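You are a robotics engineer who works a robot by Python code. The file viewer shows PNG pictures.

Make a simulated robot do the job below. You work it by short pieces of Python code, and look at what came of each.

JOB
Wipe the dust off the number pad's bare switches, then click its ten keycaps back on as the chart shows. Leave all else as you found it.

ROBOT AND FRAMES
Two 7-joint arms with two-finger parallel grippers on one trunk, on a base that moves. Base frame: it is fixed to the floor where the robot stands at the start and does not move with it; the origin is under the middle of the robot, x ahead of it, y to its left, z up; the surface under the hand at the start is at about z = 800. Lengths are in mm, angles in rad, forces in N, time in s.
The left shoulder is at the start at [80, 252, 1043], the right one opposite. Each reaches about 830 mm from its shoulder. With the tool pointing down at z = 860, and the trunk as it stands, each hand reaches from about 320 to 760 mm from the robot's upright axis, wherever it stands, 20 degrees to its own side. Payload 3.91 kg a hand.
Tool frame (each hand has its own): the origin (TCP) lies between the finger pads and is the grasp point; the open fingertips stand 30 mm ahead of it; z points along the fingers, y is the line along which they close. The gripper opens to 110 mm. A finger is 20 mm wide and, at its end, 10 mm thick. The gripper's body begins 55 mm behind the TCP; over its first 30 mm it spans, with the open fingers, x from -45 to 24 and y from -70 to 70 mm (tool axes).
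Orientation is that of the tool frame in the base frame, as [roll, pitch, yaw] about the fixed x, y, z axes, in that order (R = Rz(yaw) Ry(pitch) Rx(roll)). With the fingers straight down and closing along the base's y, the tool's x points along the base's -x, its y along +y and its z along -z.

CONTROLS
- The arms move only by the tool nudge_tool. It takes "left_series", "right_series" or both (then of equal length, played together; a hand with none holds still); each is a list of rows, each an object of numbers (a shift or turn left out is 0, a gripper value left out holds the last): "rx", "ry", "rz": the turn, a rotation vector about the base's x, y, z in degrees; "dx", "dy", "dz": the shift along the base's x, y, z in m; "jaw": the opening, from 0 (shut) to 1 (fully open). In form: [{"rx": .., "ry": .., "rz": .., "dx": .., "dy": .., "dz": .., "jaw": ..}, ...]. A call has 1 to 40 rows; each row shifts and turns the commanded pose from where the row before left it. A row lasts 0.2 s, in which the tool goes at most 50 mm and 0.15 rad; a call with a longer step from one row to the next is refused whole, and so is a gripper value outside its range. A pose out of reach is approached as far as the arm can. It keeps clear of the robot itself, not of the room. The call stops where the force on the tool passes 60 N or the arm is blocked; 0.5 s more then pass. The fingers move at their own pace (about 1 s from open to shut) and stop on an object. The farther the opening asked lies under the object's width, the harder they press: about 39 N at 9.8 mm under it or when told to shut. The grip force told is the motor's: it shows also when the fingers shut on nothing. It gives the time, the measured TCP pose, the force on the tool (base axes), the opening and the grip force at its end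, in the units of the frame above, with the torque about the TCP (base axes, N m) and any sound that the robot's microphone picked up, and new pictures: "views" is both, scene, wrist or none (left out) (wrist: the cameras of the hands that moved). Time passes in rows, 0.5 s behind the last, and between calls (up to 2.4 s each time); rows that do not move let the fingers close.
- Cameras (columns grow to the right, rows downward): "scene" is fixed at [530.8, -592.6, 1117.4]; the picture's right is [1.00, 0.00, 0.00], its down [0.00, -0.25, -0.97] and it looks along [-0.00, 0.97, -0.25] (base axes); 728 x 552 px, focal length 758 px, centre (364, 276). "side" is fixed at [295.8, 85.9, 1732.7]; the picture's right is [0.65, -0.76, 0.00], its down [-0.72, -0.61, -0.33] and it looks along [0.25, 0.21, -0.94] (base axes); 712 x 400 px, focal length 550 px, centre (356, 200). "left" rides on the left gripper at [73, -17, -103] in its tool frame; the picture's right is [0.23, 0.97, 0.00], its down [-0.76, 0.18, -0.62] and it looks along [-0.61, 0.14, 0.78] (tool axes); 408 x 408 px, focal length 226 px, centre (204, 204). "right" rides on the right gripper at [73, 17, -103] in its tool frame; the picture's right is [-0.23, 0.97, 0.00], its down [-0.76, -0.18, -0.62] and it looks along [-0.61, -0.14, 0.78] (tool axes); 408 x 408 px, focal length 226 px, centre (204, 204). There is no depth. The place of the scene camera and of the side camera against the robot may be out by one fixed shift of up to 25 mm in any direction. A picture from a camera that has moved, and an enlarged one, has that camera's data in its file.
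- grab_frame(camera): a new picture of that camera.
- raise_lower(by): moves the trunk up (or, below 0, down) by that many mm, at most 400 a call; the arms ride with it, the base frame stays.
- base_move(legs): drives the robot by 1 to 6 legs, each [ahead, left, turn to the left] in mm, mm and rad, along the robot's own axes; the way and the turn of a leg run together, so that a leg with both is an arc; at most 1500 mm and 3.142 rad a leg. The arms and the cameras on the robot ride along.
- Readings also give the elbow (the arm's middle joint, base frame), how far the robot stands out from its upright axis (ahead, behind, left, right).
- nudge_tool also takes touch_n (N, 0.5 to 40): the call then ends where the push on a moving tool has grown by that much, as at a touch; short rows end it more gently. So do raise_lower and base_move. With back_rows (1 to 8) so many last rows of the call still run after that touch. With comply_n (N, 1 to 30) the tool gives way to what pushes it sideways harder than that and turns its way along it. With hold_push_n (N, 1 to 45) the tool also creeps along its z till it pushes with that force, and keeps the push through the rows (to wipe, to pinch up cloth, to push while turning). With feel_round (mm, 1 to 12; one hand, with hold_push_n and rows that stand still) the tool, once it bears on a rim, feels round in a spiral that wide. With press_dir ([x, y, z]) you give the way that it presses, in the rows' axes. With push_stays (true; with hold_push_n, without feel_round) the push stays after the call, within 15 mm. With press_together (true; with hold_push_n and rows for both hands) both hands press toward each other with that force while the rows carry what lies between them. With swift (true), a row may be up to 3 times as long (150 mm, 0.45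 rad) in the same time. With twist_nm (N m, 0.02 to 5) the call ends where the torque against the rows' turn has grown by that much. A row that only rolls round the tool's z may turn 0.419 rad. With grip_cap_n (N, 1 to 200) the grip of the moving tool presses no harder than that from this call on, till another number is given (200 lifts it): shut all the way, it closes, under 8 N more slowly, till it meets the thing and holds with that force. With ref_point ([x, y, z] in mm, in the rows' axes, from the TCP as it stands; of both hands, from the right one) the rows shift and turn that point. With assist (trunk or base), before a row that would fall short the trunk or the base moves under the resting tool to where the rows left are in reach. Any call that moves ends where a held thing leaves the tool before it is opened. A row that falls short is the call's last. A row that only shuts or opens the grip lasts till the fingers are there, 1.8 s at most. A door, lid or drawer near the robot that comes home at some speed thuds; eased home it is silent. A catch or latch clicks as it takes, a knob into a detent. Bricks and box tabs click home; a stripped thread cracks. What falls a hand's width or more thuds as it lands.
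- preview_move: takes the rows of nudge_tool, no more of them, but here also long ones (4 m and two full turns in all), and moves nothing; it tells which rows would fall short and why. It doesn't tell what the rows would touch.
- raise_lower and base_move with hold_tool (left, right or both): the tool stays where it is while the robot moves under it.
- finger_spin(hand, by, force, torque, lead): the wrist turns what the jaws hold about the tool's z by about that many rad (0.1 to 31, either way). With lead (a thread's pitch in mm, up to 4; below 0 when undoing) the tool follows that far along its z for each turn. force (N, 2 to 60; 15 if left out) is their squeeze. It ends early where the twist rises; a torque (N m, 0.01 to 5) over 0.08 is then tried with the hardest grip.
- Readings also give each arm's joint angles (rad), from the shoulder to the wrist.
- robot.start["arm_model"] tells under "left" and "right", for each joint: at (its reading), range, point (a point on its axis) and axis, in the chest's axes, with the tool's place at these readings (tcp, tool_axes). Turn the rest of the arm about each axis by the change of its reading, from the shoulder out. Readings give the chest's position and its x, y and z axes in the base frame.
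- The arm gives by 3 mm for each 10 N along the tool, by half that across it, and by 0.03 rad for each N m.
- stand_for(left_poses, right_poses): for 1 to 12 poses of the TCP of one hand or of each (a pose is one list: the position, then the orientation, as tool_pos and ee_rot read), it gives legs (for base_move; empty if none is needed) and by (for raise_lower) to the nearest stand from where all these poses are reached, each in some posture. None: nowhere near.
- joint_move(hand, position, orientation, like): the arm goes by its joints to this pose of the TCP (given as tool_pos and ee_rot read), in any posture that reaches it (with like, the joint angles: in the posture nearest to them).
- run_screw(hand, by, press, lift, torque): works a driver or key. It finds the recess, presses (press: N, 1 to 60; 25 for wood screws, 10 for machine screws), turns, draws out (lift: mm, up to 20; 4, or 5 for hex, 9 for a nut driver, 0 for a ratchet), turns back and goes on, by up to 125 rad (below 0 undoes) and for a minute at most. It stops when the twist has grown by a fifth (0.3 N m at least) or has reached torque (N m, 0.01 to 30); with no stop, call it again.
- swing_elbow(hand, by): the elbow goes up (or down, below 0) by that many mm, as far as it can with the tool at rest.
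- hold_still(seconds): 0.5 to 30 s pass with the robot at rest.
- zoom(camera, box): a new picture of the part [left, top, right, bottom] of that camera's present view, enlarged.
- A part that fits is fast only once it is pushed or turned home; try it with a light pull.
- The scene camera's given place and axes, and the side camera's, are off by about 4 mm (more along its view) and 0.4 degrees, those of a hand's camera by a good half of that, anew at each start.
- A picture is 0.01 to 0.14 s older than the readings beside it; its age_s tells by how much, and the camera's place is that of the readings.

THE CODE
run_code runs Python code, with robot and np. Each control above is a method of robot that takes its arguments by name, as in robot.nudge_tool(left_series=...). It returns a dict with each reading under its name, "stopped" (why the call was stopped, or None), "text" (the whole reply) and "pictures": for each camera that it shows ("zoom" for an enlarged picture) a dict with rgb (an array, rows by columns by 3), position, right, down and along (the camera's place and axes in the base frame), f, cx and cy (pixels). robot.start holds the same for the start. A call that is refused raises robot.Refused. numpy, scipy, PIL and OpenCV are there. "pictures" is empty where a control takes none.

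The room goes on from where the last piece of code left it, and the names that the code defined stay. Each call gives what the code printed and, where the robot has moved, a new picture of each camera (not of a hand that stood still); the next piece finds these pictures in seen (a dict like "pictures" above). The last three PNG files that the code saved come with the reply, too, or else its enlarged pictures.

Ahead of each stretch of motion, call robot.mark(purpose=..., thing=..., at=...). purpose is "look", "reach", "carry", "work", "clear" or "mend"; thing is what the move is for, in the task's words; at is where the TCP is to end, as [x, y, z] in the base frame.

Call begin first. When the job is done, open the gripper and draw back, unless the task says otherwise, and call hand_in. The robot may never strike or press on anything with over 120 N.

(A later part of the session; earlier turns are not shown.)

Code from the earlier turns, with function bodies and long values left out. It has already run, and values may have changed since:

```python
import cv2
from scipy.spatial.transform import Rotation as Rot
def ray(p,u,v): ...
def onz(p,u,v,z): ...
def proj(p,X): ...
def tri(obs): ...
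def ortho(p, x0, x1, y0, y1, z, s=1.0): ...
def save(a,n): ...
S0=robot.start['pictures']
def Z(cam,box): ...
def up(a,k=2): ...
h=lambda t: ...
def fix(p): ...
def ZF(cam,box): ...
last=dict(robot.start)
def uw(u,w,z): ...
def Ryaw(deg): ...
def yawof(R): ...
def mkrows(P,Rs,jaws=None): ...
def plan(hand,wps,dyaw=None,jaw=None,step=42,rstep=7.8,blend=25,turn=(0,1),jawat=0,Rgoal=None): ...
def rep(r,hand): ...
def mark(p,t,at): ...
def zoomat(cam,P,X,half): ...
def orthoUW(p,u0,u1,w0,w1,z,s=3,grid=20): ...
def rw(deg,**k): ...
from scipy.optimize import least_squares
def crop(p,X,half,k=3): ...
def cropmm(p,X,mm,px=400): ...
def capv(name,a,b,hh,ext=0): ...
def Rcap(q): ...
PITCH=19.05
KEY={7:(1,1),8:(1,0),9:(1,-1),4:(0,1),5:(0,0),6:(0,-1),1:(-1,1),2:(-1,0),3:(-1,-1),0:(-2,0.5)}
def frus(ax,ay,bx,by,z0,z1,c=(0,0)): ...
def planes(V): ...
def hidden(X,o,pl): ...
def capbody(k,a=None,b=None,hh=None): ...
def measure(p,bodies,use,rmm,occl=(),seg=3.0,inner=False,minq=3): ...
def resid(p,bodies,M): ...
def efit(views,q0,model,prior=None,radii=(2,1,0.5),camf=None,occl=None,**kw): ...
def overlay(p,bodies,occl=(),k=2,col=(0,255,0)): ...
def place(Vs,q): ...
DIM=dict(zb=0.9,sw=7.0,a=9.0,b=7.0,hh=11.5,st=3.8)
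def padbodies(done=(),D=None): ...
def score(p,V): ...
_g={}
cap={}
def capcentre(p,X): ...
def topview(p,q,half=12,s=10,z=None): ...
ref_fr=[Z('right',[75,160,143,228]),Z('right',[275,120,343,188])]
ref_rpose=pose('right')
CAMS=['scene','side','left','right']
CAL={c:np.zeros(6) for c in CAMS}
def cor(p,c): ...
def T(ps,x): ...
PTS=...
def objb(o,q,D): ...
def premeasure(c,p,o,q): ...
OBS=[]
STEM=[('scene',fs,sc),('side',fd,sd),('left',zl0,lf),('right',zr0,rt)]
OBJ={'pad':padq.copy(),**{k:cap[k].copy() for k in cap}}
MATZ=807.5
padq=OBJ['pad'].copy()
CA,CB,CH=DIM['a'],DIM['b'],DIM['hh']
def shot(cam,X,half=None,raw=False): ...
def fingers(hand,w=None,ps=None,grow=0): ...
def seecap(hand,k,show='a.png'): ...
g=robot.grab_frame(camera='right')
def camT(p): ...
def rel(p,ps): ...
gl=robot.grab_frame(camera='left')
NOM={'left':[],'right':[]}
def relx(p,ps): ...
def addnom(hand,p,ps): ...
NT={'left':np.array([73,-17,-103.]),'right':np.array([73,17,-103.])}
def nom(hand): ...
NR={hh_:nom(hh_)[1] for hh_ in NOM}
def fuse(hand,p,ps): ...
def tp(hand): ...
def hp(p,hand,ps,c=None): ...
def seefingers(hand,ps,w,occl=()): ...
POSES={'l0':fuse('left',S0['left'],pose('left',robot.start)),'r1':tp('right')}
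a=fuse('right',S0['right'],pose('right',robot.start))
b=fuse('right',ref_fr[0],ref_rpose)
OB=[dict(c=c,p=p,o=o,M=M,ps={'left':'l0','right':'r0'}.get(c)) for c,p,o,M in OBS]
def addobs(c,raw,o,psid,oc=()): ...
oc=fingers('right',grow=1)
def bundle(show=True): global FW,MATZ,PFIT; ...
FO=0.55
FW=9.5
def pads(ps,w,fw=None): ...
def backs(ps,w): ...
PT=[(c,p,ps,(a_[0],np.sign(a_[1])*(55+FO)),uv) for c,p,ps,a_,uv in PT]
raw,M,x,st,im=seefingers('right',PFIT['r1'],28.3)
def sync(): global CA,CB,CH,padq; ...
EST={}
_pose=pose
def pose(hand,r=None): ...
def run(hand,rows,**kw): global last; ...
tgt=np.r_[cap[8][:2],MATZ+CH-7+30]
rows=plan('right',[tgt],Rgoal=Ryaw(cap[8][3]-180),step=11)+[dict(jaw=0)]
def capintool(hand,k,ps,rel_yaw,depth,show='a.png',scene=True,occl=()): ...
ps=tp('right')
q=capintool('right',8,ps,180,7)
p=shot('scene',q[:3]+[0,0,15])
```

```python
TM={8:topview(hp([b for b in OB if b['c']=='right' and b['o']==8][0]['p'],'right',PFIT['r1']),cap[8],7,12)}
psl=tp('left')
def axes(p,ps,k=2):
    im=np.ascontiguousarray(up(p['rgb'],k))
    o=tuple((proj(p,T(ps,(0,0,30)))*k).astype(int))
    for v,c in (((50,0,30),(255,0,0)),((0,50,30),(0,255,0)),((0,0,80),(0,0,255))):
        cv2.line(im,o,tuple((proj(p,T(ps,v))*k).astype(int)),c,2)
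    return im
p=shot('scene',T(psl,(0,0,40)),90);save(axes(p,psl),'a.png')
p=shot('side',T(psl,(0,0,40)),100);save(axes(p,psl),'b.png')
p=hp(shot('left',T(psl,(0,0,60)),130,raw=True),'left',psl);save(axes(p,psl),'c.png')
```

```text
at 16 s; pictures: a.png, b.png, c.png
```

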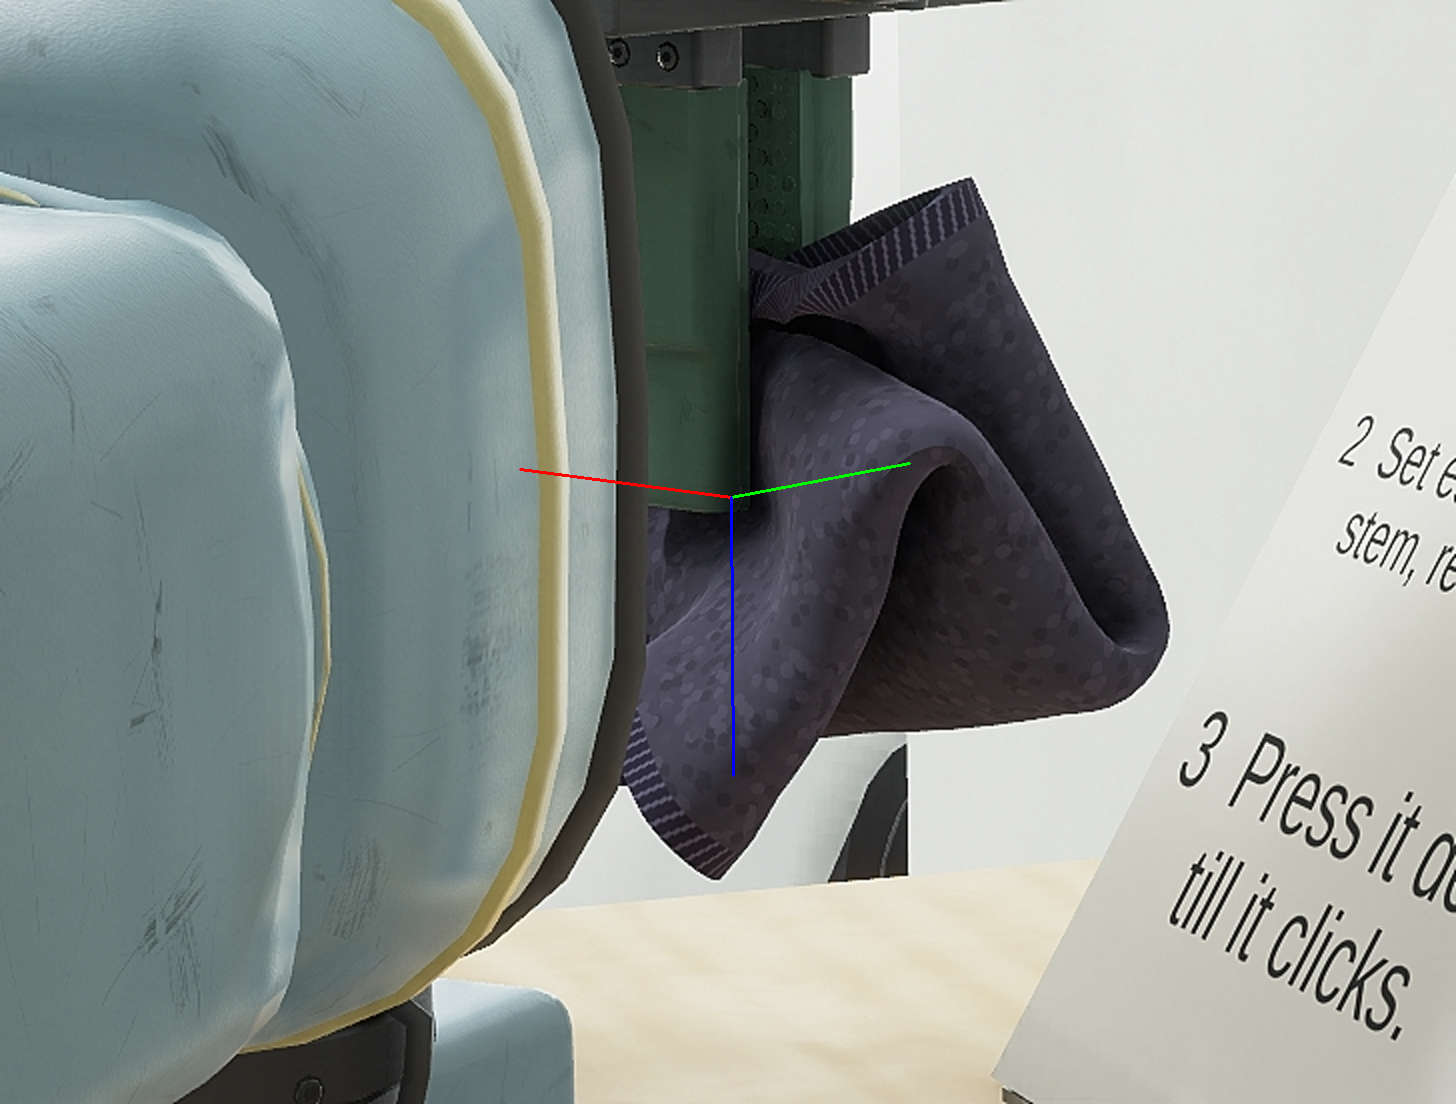

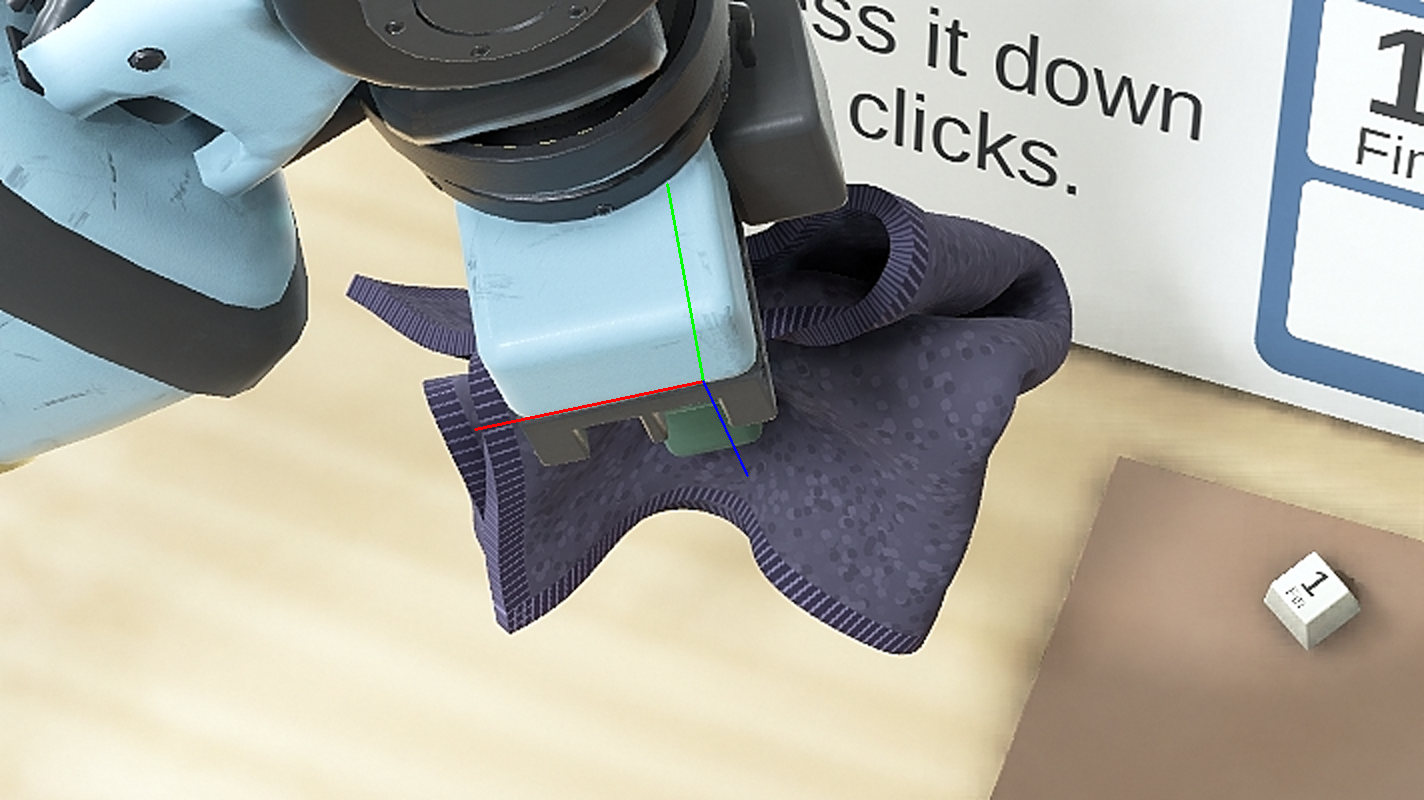

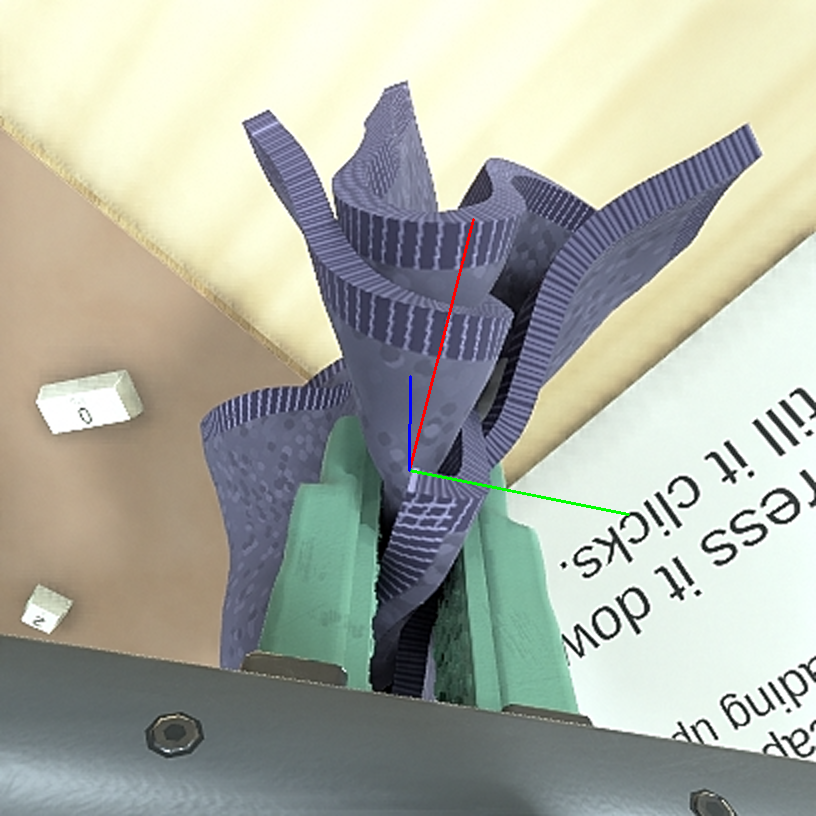

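```python
hd=np.radians(padq[3]); U=np.array([np.cos(hd),np.sin(hd),0]); W=np.array([-np.sin(hd),np.cos(hd),0])
def PD(x,y,z,q=None):
    q=padq if q is None else q
    X=q[:3]+Rcap(q)@np.array([x,y,0.]);X[2]=z;return X
def both(L,R_,**kw):
    global last
    n_=max(len(L),len(R_));L=L+[{}]*(n_-len(L));R_=R_+[{}]*(n_-len(R_))
    pv=robot.preview_move(left_series=L,right_series=R_)['text']
    if pv.strip()!='every row is in reach': print('NOT RUN',pv);return None
    r=robot.nudge_tool(left_series=L,right_series=R_,**kw);EST.clear();last={**last,**r};rep(r,'left');rep(r,'right');return r
pr=pose('right')[0]
Rr=plan('right',[pr+[0,0,80],[600,-215,985]],dyaw=padq[3]-cap[8][3],turn=(0.06,1),blend=45,rstep=8.3)
tl=PD(0,-28,942)
Lr=plan('left',[PD(0,0,965),tl],dyaw=padq[3]-yawof(pose('left')[1]),step=30)
print(len(Rr),len(Lr))
mark('carry','cloth',tl)
r=both([{}]*(len(Rr)-len(Lr))+Lr,Rr)
p=shot('scene',PD(0,0,860),100);save(p['rgb'],'a.png')
```

```text
19 16
left t 17.2 pos [455.3 453.9 976.1] yaw -36.30 z-axis [-0.009 -0.    -1.   ] F [0.1, -0.3, 0.2] w 12.8 g 36.9 j [2.197, 1.311, -1.25, 1.796, 1.674, -1.932, -0.129] stopped stopped in row 3 (right hand): the held thing left the tool; the commanded pose is now the measured one
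    left joints allow a turn about the tool's z of: [2.793, -3.142] | right joints allow a turn about the tool's z of: [3.84, -2.094] | stopped in row 3 (right hand): the held thing left the tool; the commanded pose is now the measured one
right t 17.2 pos [421.1  44.4 889.5] yaw -32.98 z-axis [ 0.004 -0.005 -1.   ] F [-0.1, -0.5, 0.4] w 0.0 g 8.7 j [2.189, 0.12, -1.503, 1.761, -1.525, 1.639, -0.922] stopped stopped in row 3 (right hand): the held thing left the tool; the commanded pose is now the measured one
    left joints allow a turn about the tool's z of: [2.793, -3.142] | right joints allow a turn about the tool's z of: [3.84, -2.094] | stopped in row 3 (right hand): the held thing left the tool; the commanded pose is now the measured one
at 17 s; pictures: scene, right, side, a.png
```

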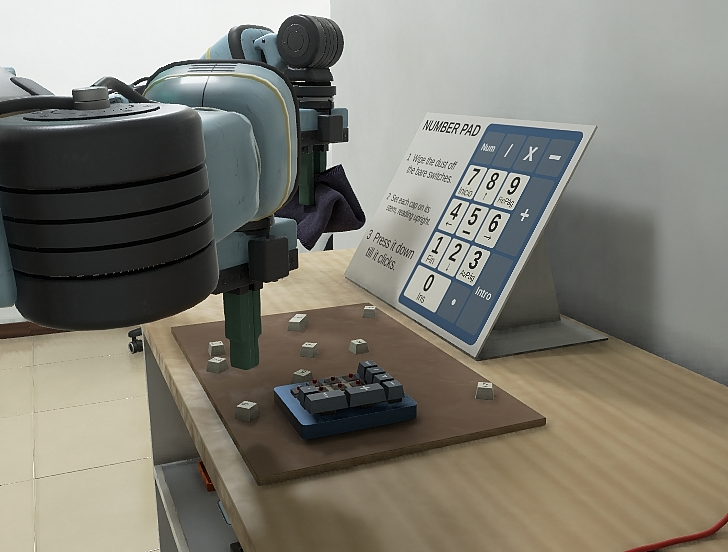

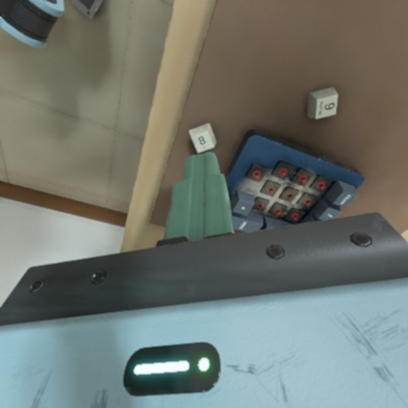

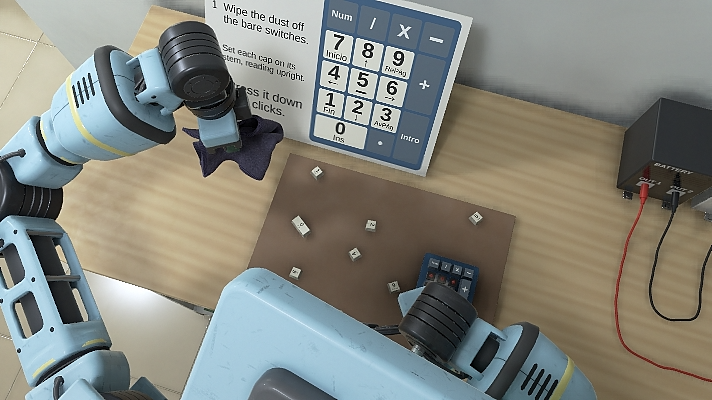

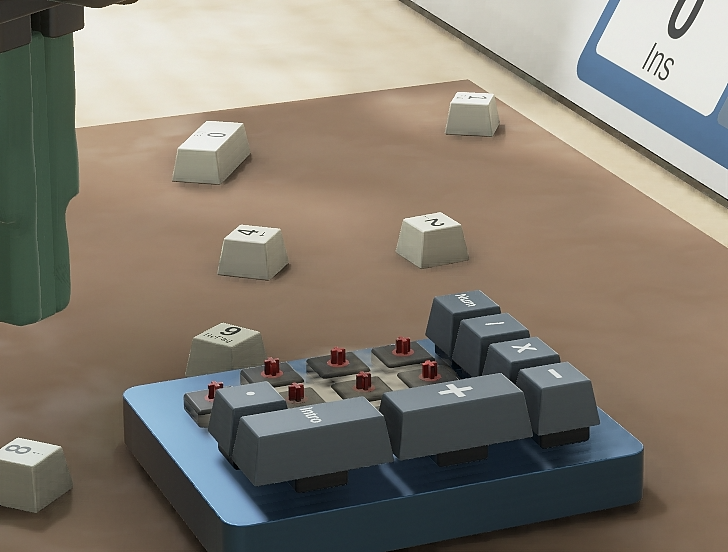

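```python
def scenecap(k,q0=None,occl=(),show='b.png',free=False):
    q0=cap[k] if q0 is None else q0
    p=shot('scene',q0[:3]+[0,0,6]);mk=lambda x:place([capbody(k)],np.array([x[0],x[1],q0[2],x[2],0,0]))
    x,st,_=efit([p],q0[[0,1,3]],lambda x,i:(mk(x),[0]),radii=(2,1,.5),occl=[list(occl)],seg=2)
    if show: save(overlay(cropmm(p,q0[:3]+[0,0,6],25,400),mk(x),occl),show)
    print('scene cap',k,x.round(2),(x-q0[[0,1,3]]).round(2),st);return np.array([x[0],x[1],q0[2],x[2],0,0])
q=scenecap(8)
ps=tp('right');p=hp(shot('right',q[:3]+[0,0,6],34,raw=True),'right',ps);save(overlay(p,place([capbody(8)],q)),'a.png');print(ps[0])
```

```text
scene cap 8 [421.76  45.07 155.75] [-0.35 -0.92  0.48] [(30, 0.03)]
[422.01139517  44.83866469 889.16434803]
at 17 s; pictures: b.png, a.png
```

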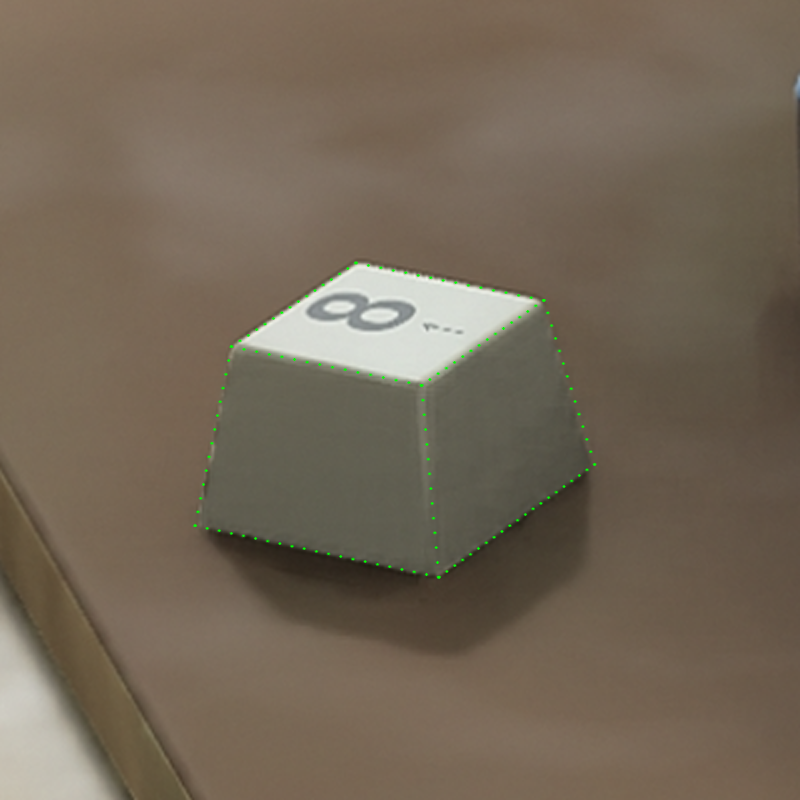

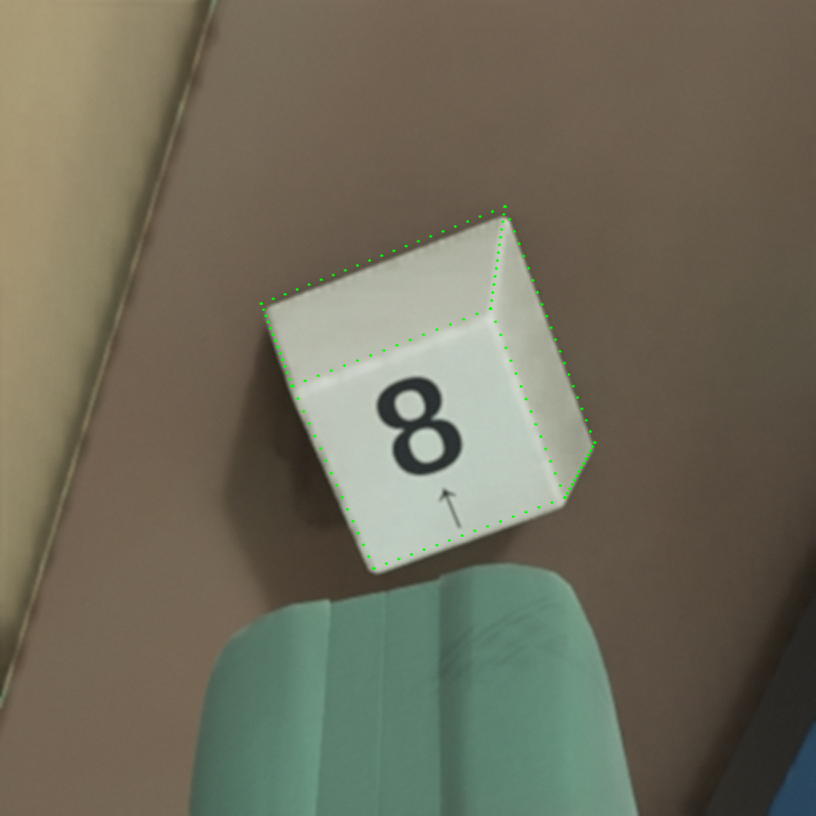

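```python
cap[8]=q
tgt=np.r_[cap[8][:2],MATZ+CH-9.5+30]
mark('mend','keycap 8',tgt)
EST['right']=ps
rows=plan('right',[tgt+[0,0,20],tgt],Rgoal=Ryaw(cap[8][3]-180),step=12,jaw=26,turn=(0,.5))+[{},dict(jaw=0),{},{},{}]
r=run('right',rows,grip_cap_n=4)
ps=tp('right');p=shot('scene',q[:3]+[0,0,15]);save(overlay(cropmm(p,q[:3]+[0,0,10],25,400),place([capbody(8)],q)+pads(ps,last['right_gripper_width']),backs(ps,last['right_gripper_width'])),'b.png');print(ps[0])
```

```text
right t 20.2 pos [421.6  44.3 838.9] yaw -24.33 z-axis [-0.    -0.006 -1.   ] F [-0.1, -0.1, 1.6] w 17.2 g 4.8 j [2.11, 0.122, -1.569, 1.763, -1.611, 1.58, -1.077] stopped None
    right joints allow a turn about the tool's z of: [4.189, -1.92]
[421.64202011  44.77549684 839.04784311]
at 20 s; pictures: scene, right, side, b.png
```

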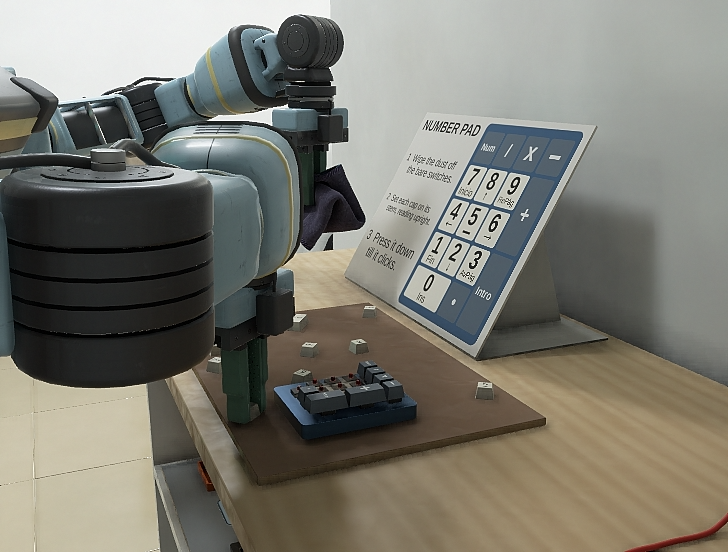

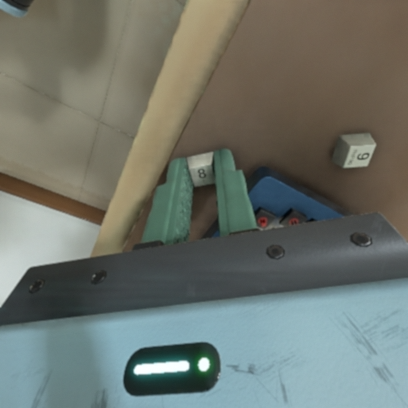

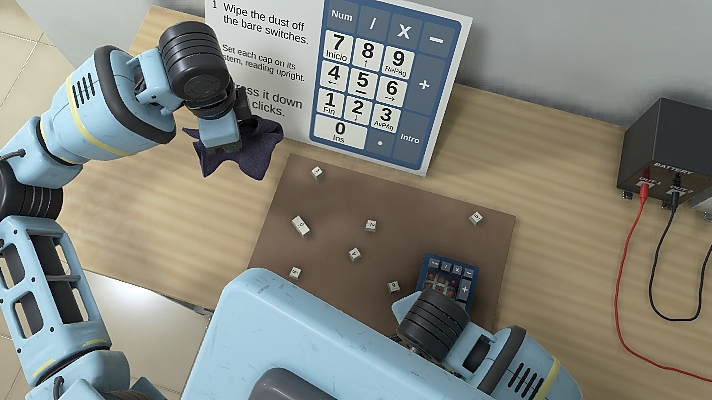

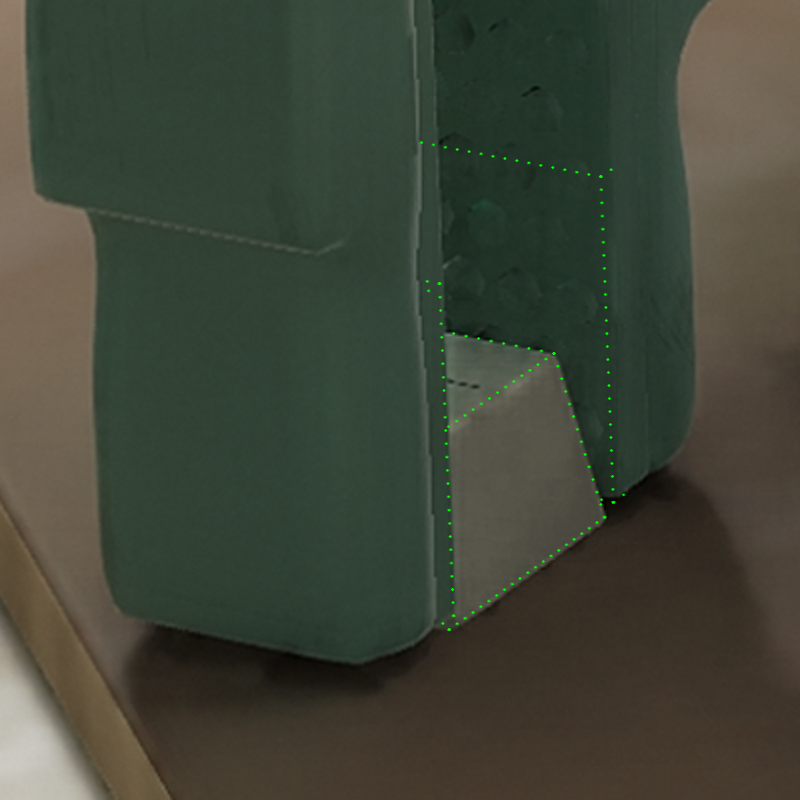

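```python
r=run('right',[dict(dz=0.0035),dict(dz=0.0035)],views='both')
ps=tp('right');p=shot('scene',q[:3]+[0,0,15]);save(overlay(cropmm(p,q[:3]+[0,0,10],25,400),place([capbody(8)],q)+pads(ps,last['right_gripper_width']),backs(ps,last['right_gripper_width'])),'b.png');print(ps[0])
```

```text
right t 21.2 pos [420.9  46.2 847.4] yaw -24.33 z-axis [-0.    -0.006 -1.   ] F [-0.1, -0.1, 2.8] w 14.3 g 7.0 j [2.121, 0.122, -1.557, 1.765, -1.597, 1.59, -1.075] stopped None
    right joints allow a turn about the tool's z of: [4.014, -1.92]
[421.62146171  45.95036599 847.4238486 ]
at 21 s; pictures: scene, right, side, b.png
```

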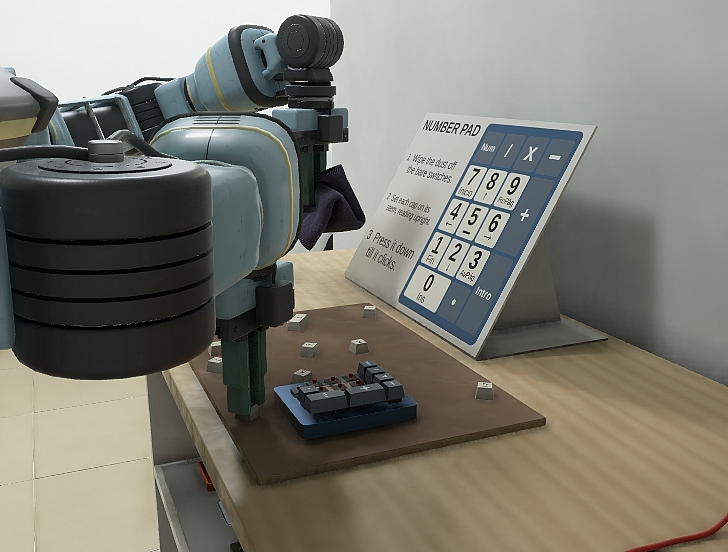

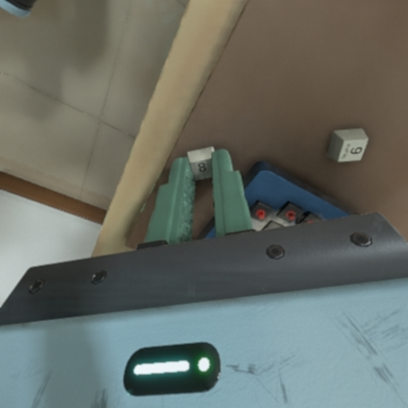

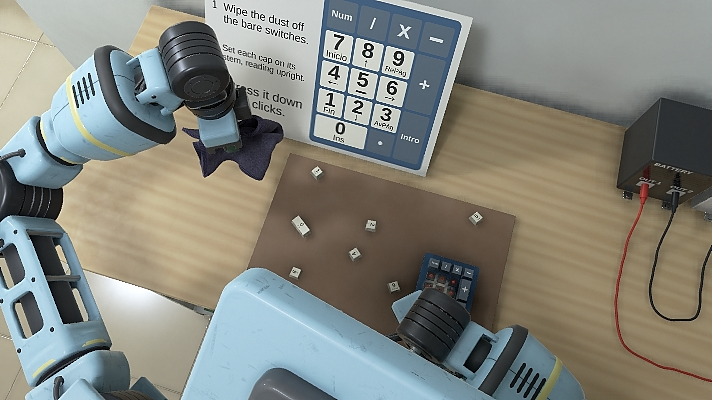

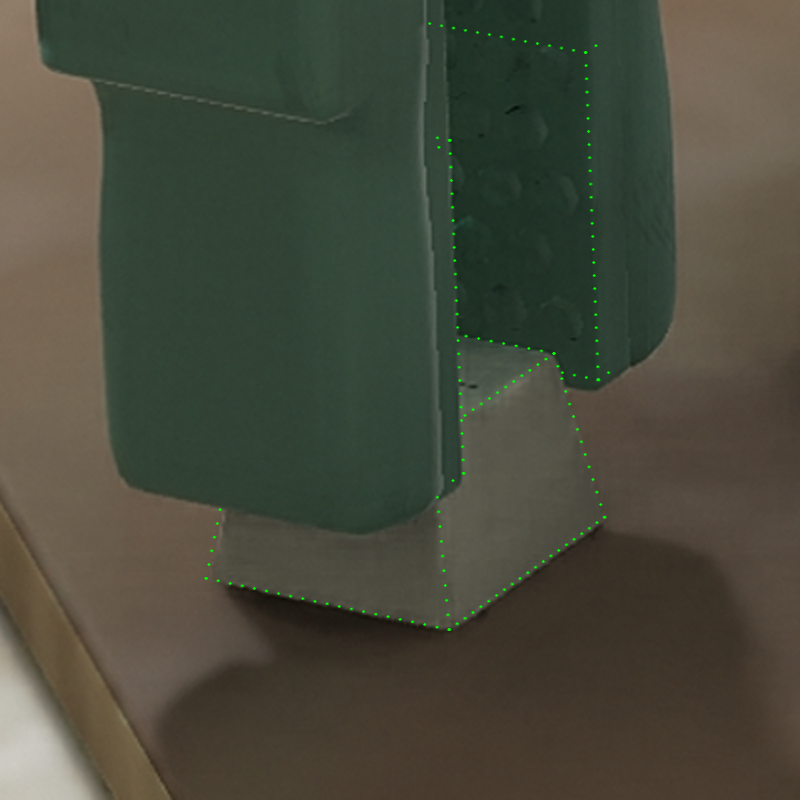

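```python
p0=np.array([421.7,45.3,846.5])
Ps=[p0,p0+[0,0,0],p0+[0,0,-3.5],p0+[0,0,-6.5]];ya=[-24.3]*4
for st_,y in ((1,-16.3),(2,-8.3),(4,-0.3),(7,7),(11,10),(14,10),(14,10),(12,10),(8,10),(4,10)):
    a=np.radians(90+(y+ya[-1])/2);Ps.append(Ps[-1]+st_*np.array([np.cos(a),np.sin(a),0]));ya.append(y)
print(Ps[-1])
mark('mend','keycap 8',Ps[-1])
r=run('right',mkrows(Ps,[Ryaw(y) for y in ya],[None,18.5/110]+[None]*(len(Ps)-2)))
q=scenecap(8,np.r_[Ps[-1][:2],MATZ,190,0,0],fingers('right',grow=1))
```

```text
[411.70825601 121.25793669 840.        ]
right t 24.4 pos [411.3 121.1 840.2] yaw 9.78 z-axis [-0.002 -0.005 -1.   ] F [-0.6, -0.2, 0.7] w 18.1 g 0.2 j [2.112, -0.108, -1.569, 1.545, -1.609, 1.581, -1.66] stopped None
    right joints allow a turn about the tool's z of: [4.712, -1.222]
scene cap 8 [411.71 121.26 190.  ] [0. 0. 0.] [(0, None)]
at 24 s; pictures: scene, right, side, b.png
```

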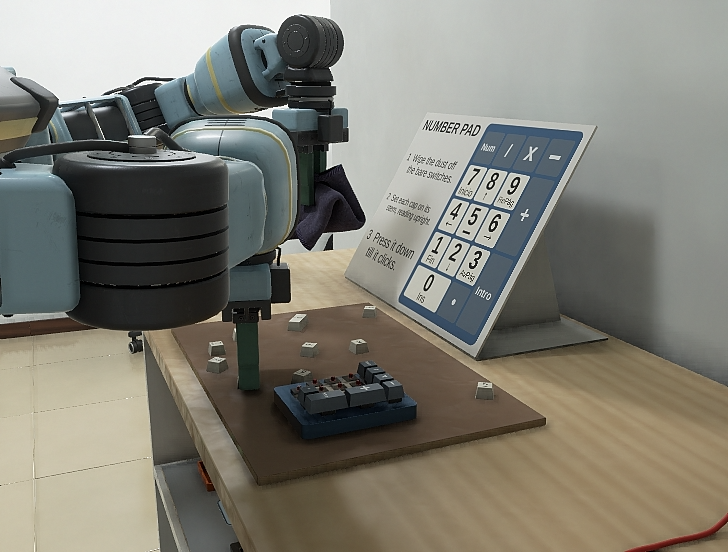

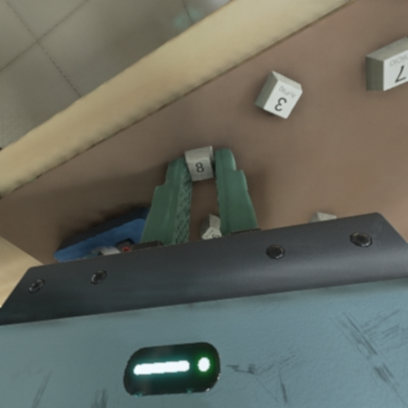

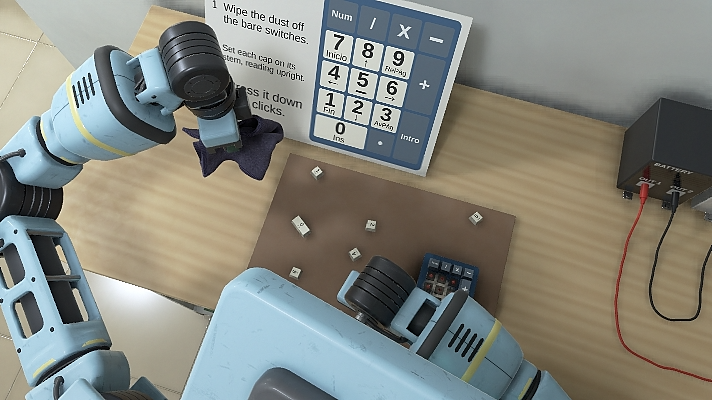

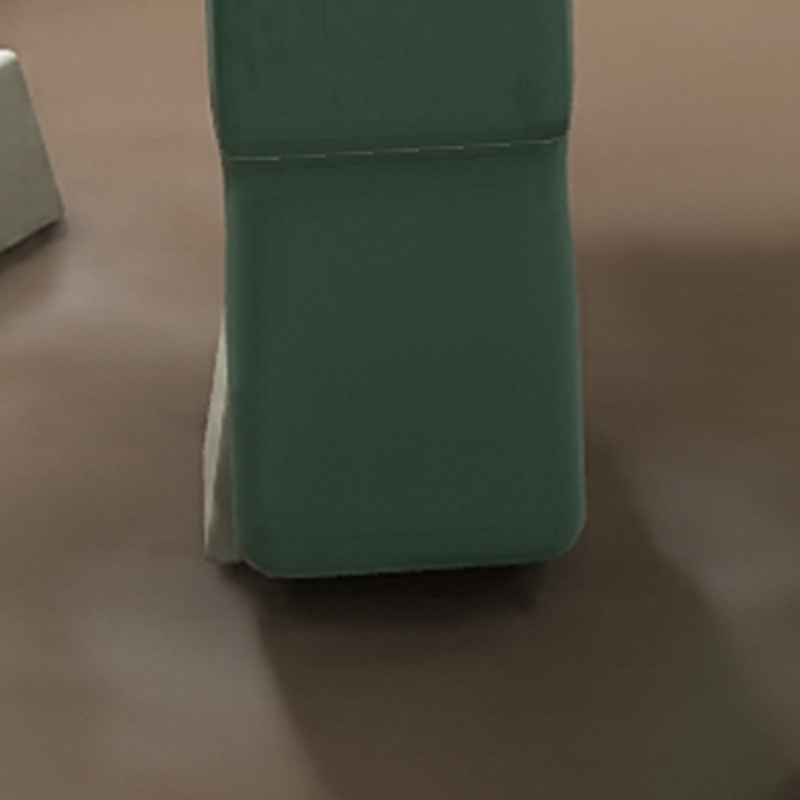

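```python
def seecap(hand,k,ps=None,show='a.png',rng=3):
    ps=ps or tp(hand)
    p=hp(shot(hand,cap[k][:3]+[0,0,6],45,raw=True),hand,ps);oc=fingers(hand,ps=ps,grow=1)
    mk=lambda x:place([capbody(k)],np.array([x[0],x[1],MATZ,x[2],0,0]))
    _g.clear();c=cap[k]
    b=max((score(p,mk([c[0]+dx,c[1]+dy,c[3]+a])[0]),dx,dy,a) for dx in np.arange(-rng,rng+.1,.5) for dy in np.arange(-rng,rng+.1,.5) for a in(-4,0,4))
    x,st,_=efit([p],[c[0]+b[1],c[1]+b[2],c[3]+b[3]],lambda x,i:(mk(x),[0]),radii=(1,.5),occl=[oc],seg=2)
    q=np.array([x[0],x[1],MATZ,x[2],0,0]);print('cap',k,x.round(2),'moved by',(q-c)[[0,1,3]].round(2),st)
    if show: 
        im=overlay(p,mk(x),oc);tv=topview(p,q,12,8);im[:len(tv),:len(tv)]=tv;save(im,show)
    return q,p
cap[3],_=seecap('right',3,rng=5);cap[8]=np.array([409.5,120.5,MATZ,190,0,0])
pr=pose('right')[0]
Rr=[dict(jaw=28/110)]+plan('right',[pr+[0,0,80],[420,-240,950]],dyaw=-10,turn=(0.15,1),blend=45,step=45)
tl=PD(0,-28,942)
Lr=plan('left',[PD(0,0,965),tl],dyaw=padq[3]-yawof(pose('left')[1]),step=40)
print(len(Rr),len(Lr))
mark('carry','cloth',tl)
r=both([{}]*3+Lr,Rr)
p=shot('scene',PD(0,0,860),100);save(p['rgb'],'b.png')
```

```text
cap 3 [370.26 163.72 -24.36] moved by [-3.45  1.92 -0.3 ] [(31, 0.028)]
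12 13
left t 28.3 pos [521.1  38.8 945.4] yaw 23.53 z-axis [ 0.001 -0.004 -1.   ] F [0.9, 0.1, 0.1] w 12.7 g 36.4 j [2.265, 0.298, -1.454, 1.56, 1.679, -1.717, 1.686] stopped None
    left joints allow a turn about the tool's z of: [4.538, -1.222] | right joints allow a turn about the tool's z of: [4.887, -1.047]
right t 28.3 pos [ 420.1 -239.   948.4] yaw -0.15 z-axis [ 0.005  0.005 -1.   ] F [-0.7, 0.5, -0.4] w 28.2 g 0.0 j [2.211, 0.972, -1.319, 2.173, -1.374, 1.791, -1.913] stopped None
    left joints allow a turn about the tool's z of: [4.538, -1.222] | right joints allow a turn about the tool's z of: [4.887, -1.047]
at 29 s; pictures: scene, right, left, side, a.png, b.png
```

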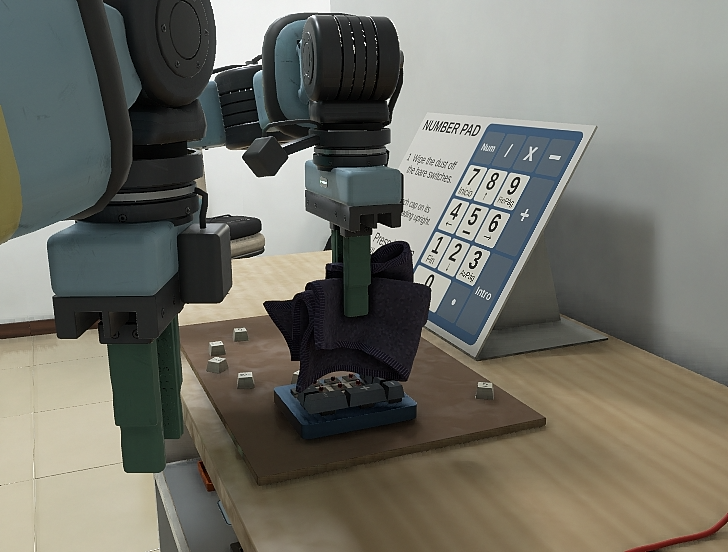

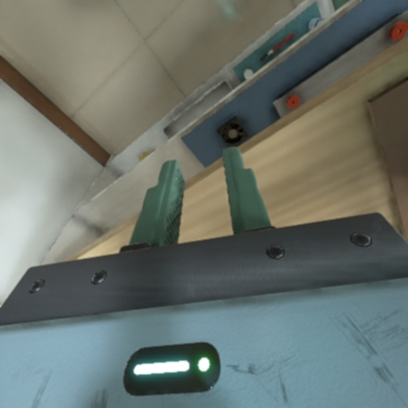

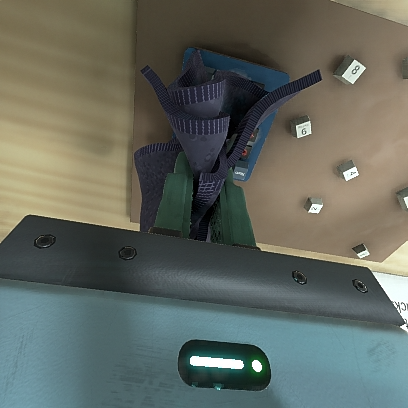

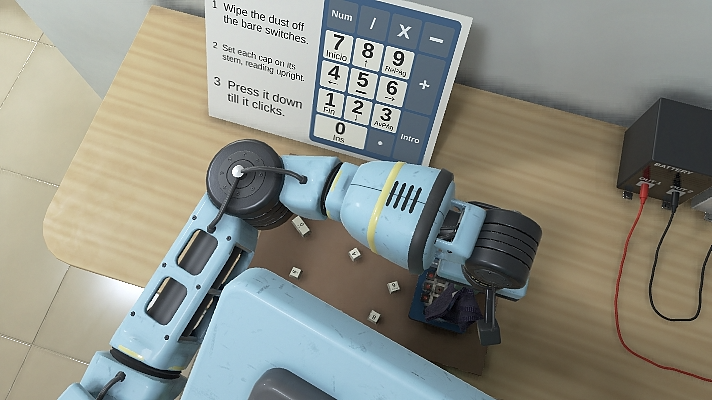

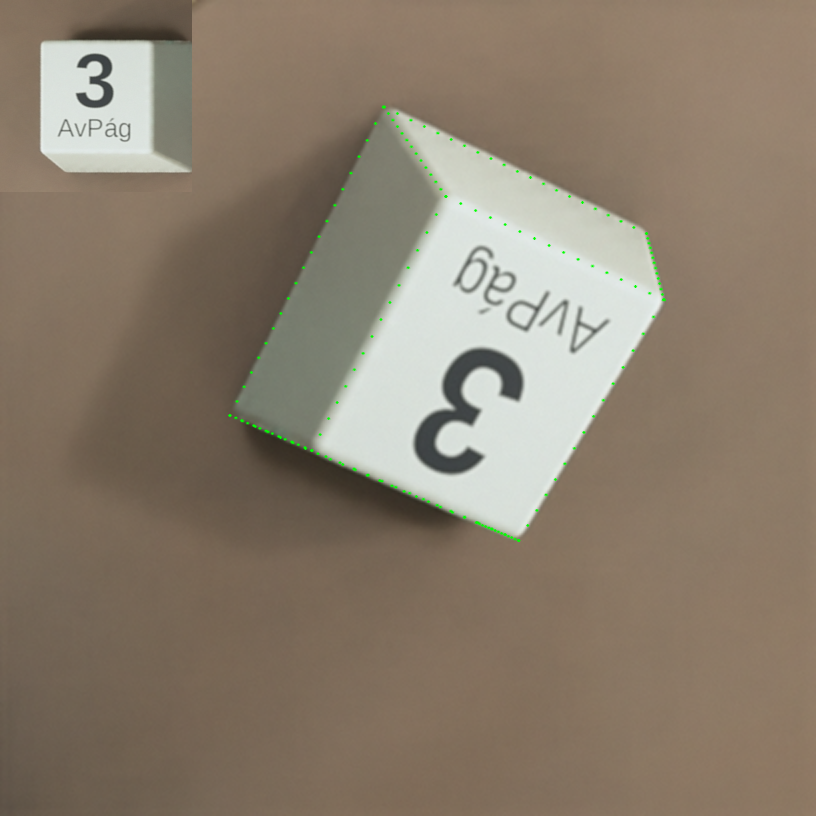

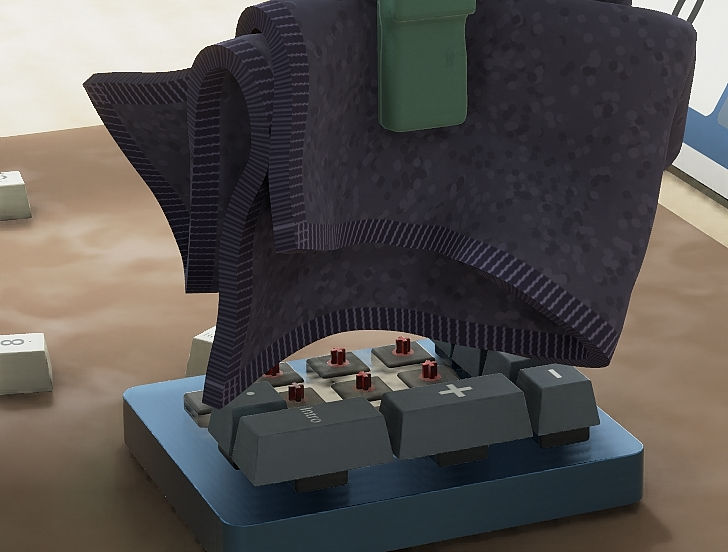

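```python
tl=PD(-4,0,884)
mark('work','dust on the bare switches',PD(-4,0,872))
r=run('left',plan('left',[PD(-2,-24,915),tl],step=14))
if not r['stopped']: r=run('left',[{}]*6,hold_push_n=6)
p=shot('scene',PD(0,0,850),100);save(p['rgb'],'b.png')
```

```text
left t 30.5 pos [505.1  64.9 882.7] yaw 23.35 z-axis [ 0.003 -0.005 -1.   ] F [0.2, -0.4, 2.6] w 12.7 g 36.6 j [2.176, 0.405, -1.52, 1.717, 1.602, -1.621, 1.723] stopped None
    left joints allow a turn about the tool's z of: [4.712, -1.222]
left t 31.8 pos [505.2  65.8 880.1] yaw 23.35 z-axis [ 0.003 -0.005 -1.   ] F [0.3, -1.3, 5.8] w 12.7 g 35.9 j [2.173, 0.405, -1.522, 1.717, 1.599, -1.618, 1.724] stopped None
    left joints allow a turn about the tool's z of: [4.712, -1.222]
at 32 s; pictures: scene, left, side, b.png
```

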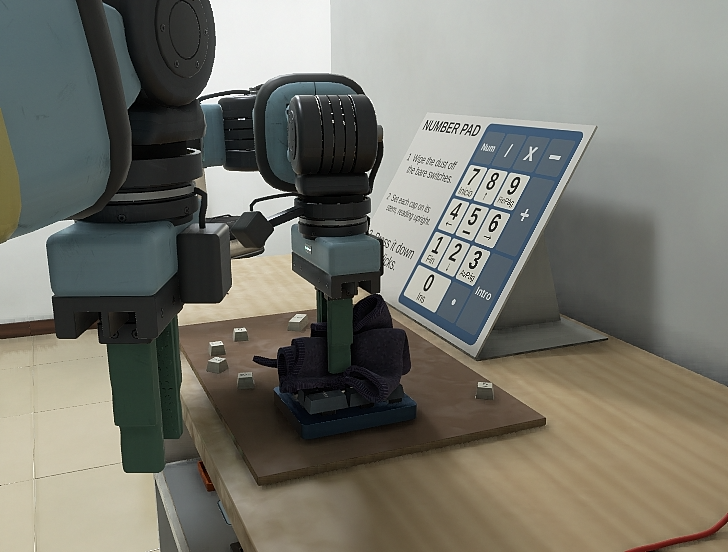

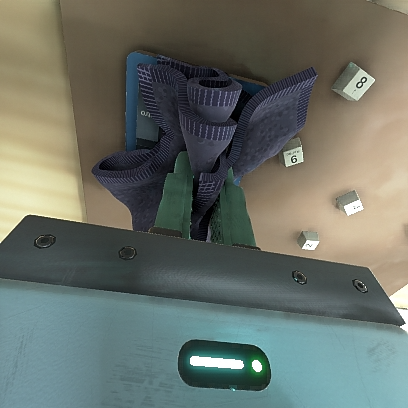

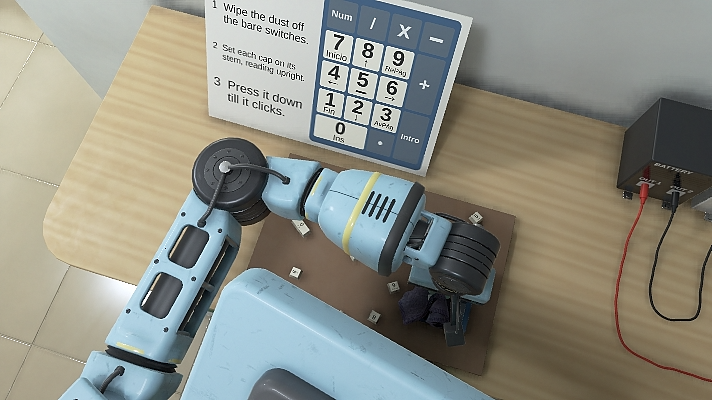

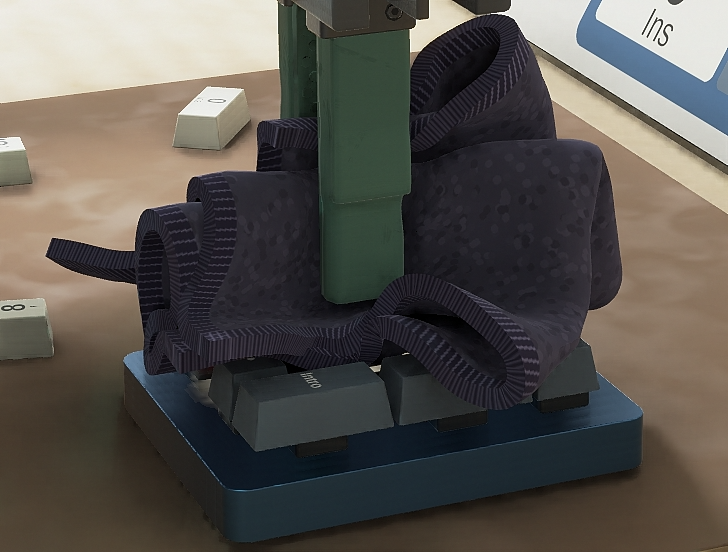

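```python
def wiperows(pts,step=6):
    rows=[]
    for a,b in zip(pts[:-1],pts[1:]):
        d=(U*(b[0]-a[0])+W*(b[1]-a[1]));n_=int(np.ceil(np.linalg.norm(d)/step))
        rows+=[dict(dx=float(d[0]/n_/1000),dy=float(d[1]/n_/1000))]*n_
    return rows
r=run('left',wiperows([(-4,0),(16,2),(16,14),(-36,14),(-38,0),(-10,0)]),hold_push_n=7)
p=shot('scene',PD(0,0,850),100);save(overlay(p,place(padbodies()[0][:7],padq),k=1),'b.png')
```

```text
left t 36.9 pos [497.9  63.2 876.2] yaw 23.58 z-axis [-0.004 -0.001 -1.   ] F [-1.8, 0.9, 4.7] w 12.8 g 37.0 j [2.149, 0.401, -1.503, 1.735, 1.583, -1.635, 1.745] stopped None
    left joints allow a turn about the tool's z of: [4.712, -1.222]
at 37 s; pictures: scene, left, side, b.png
```

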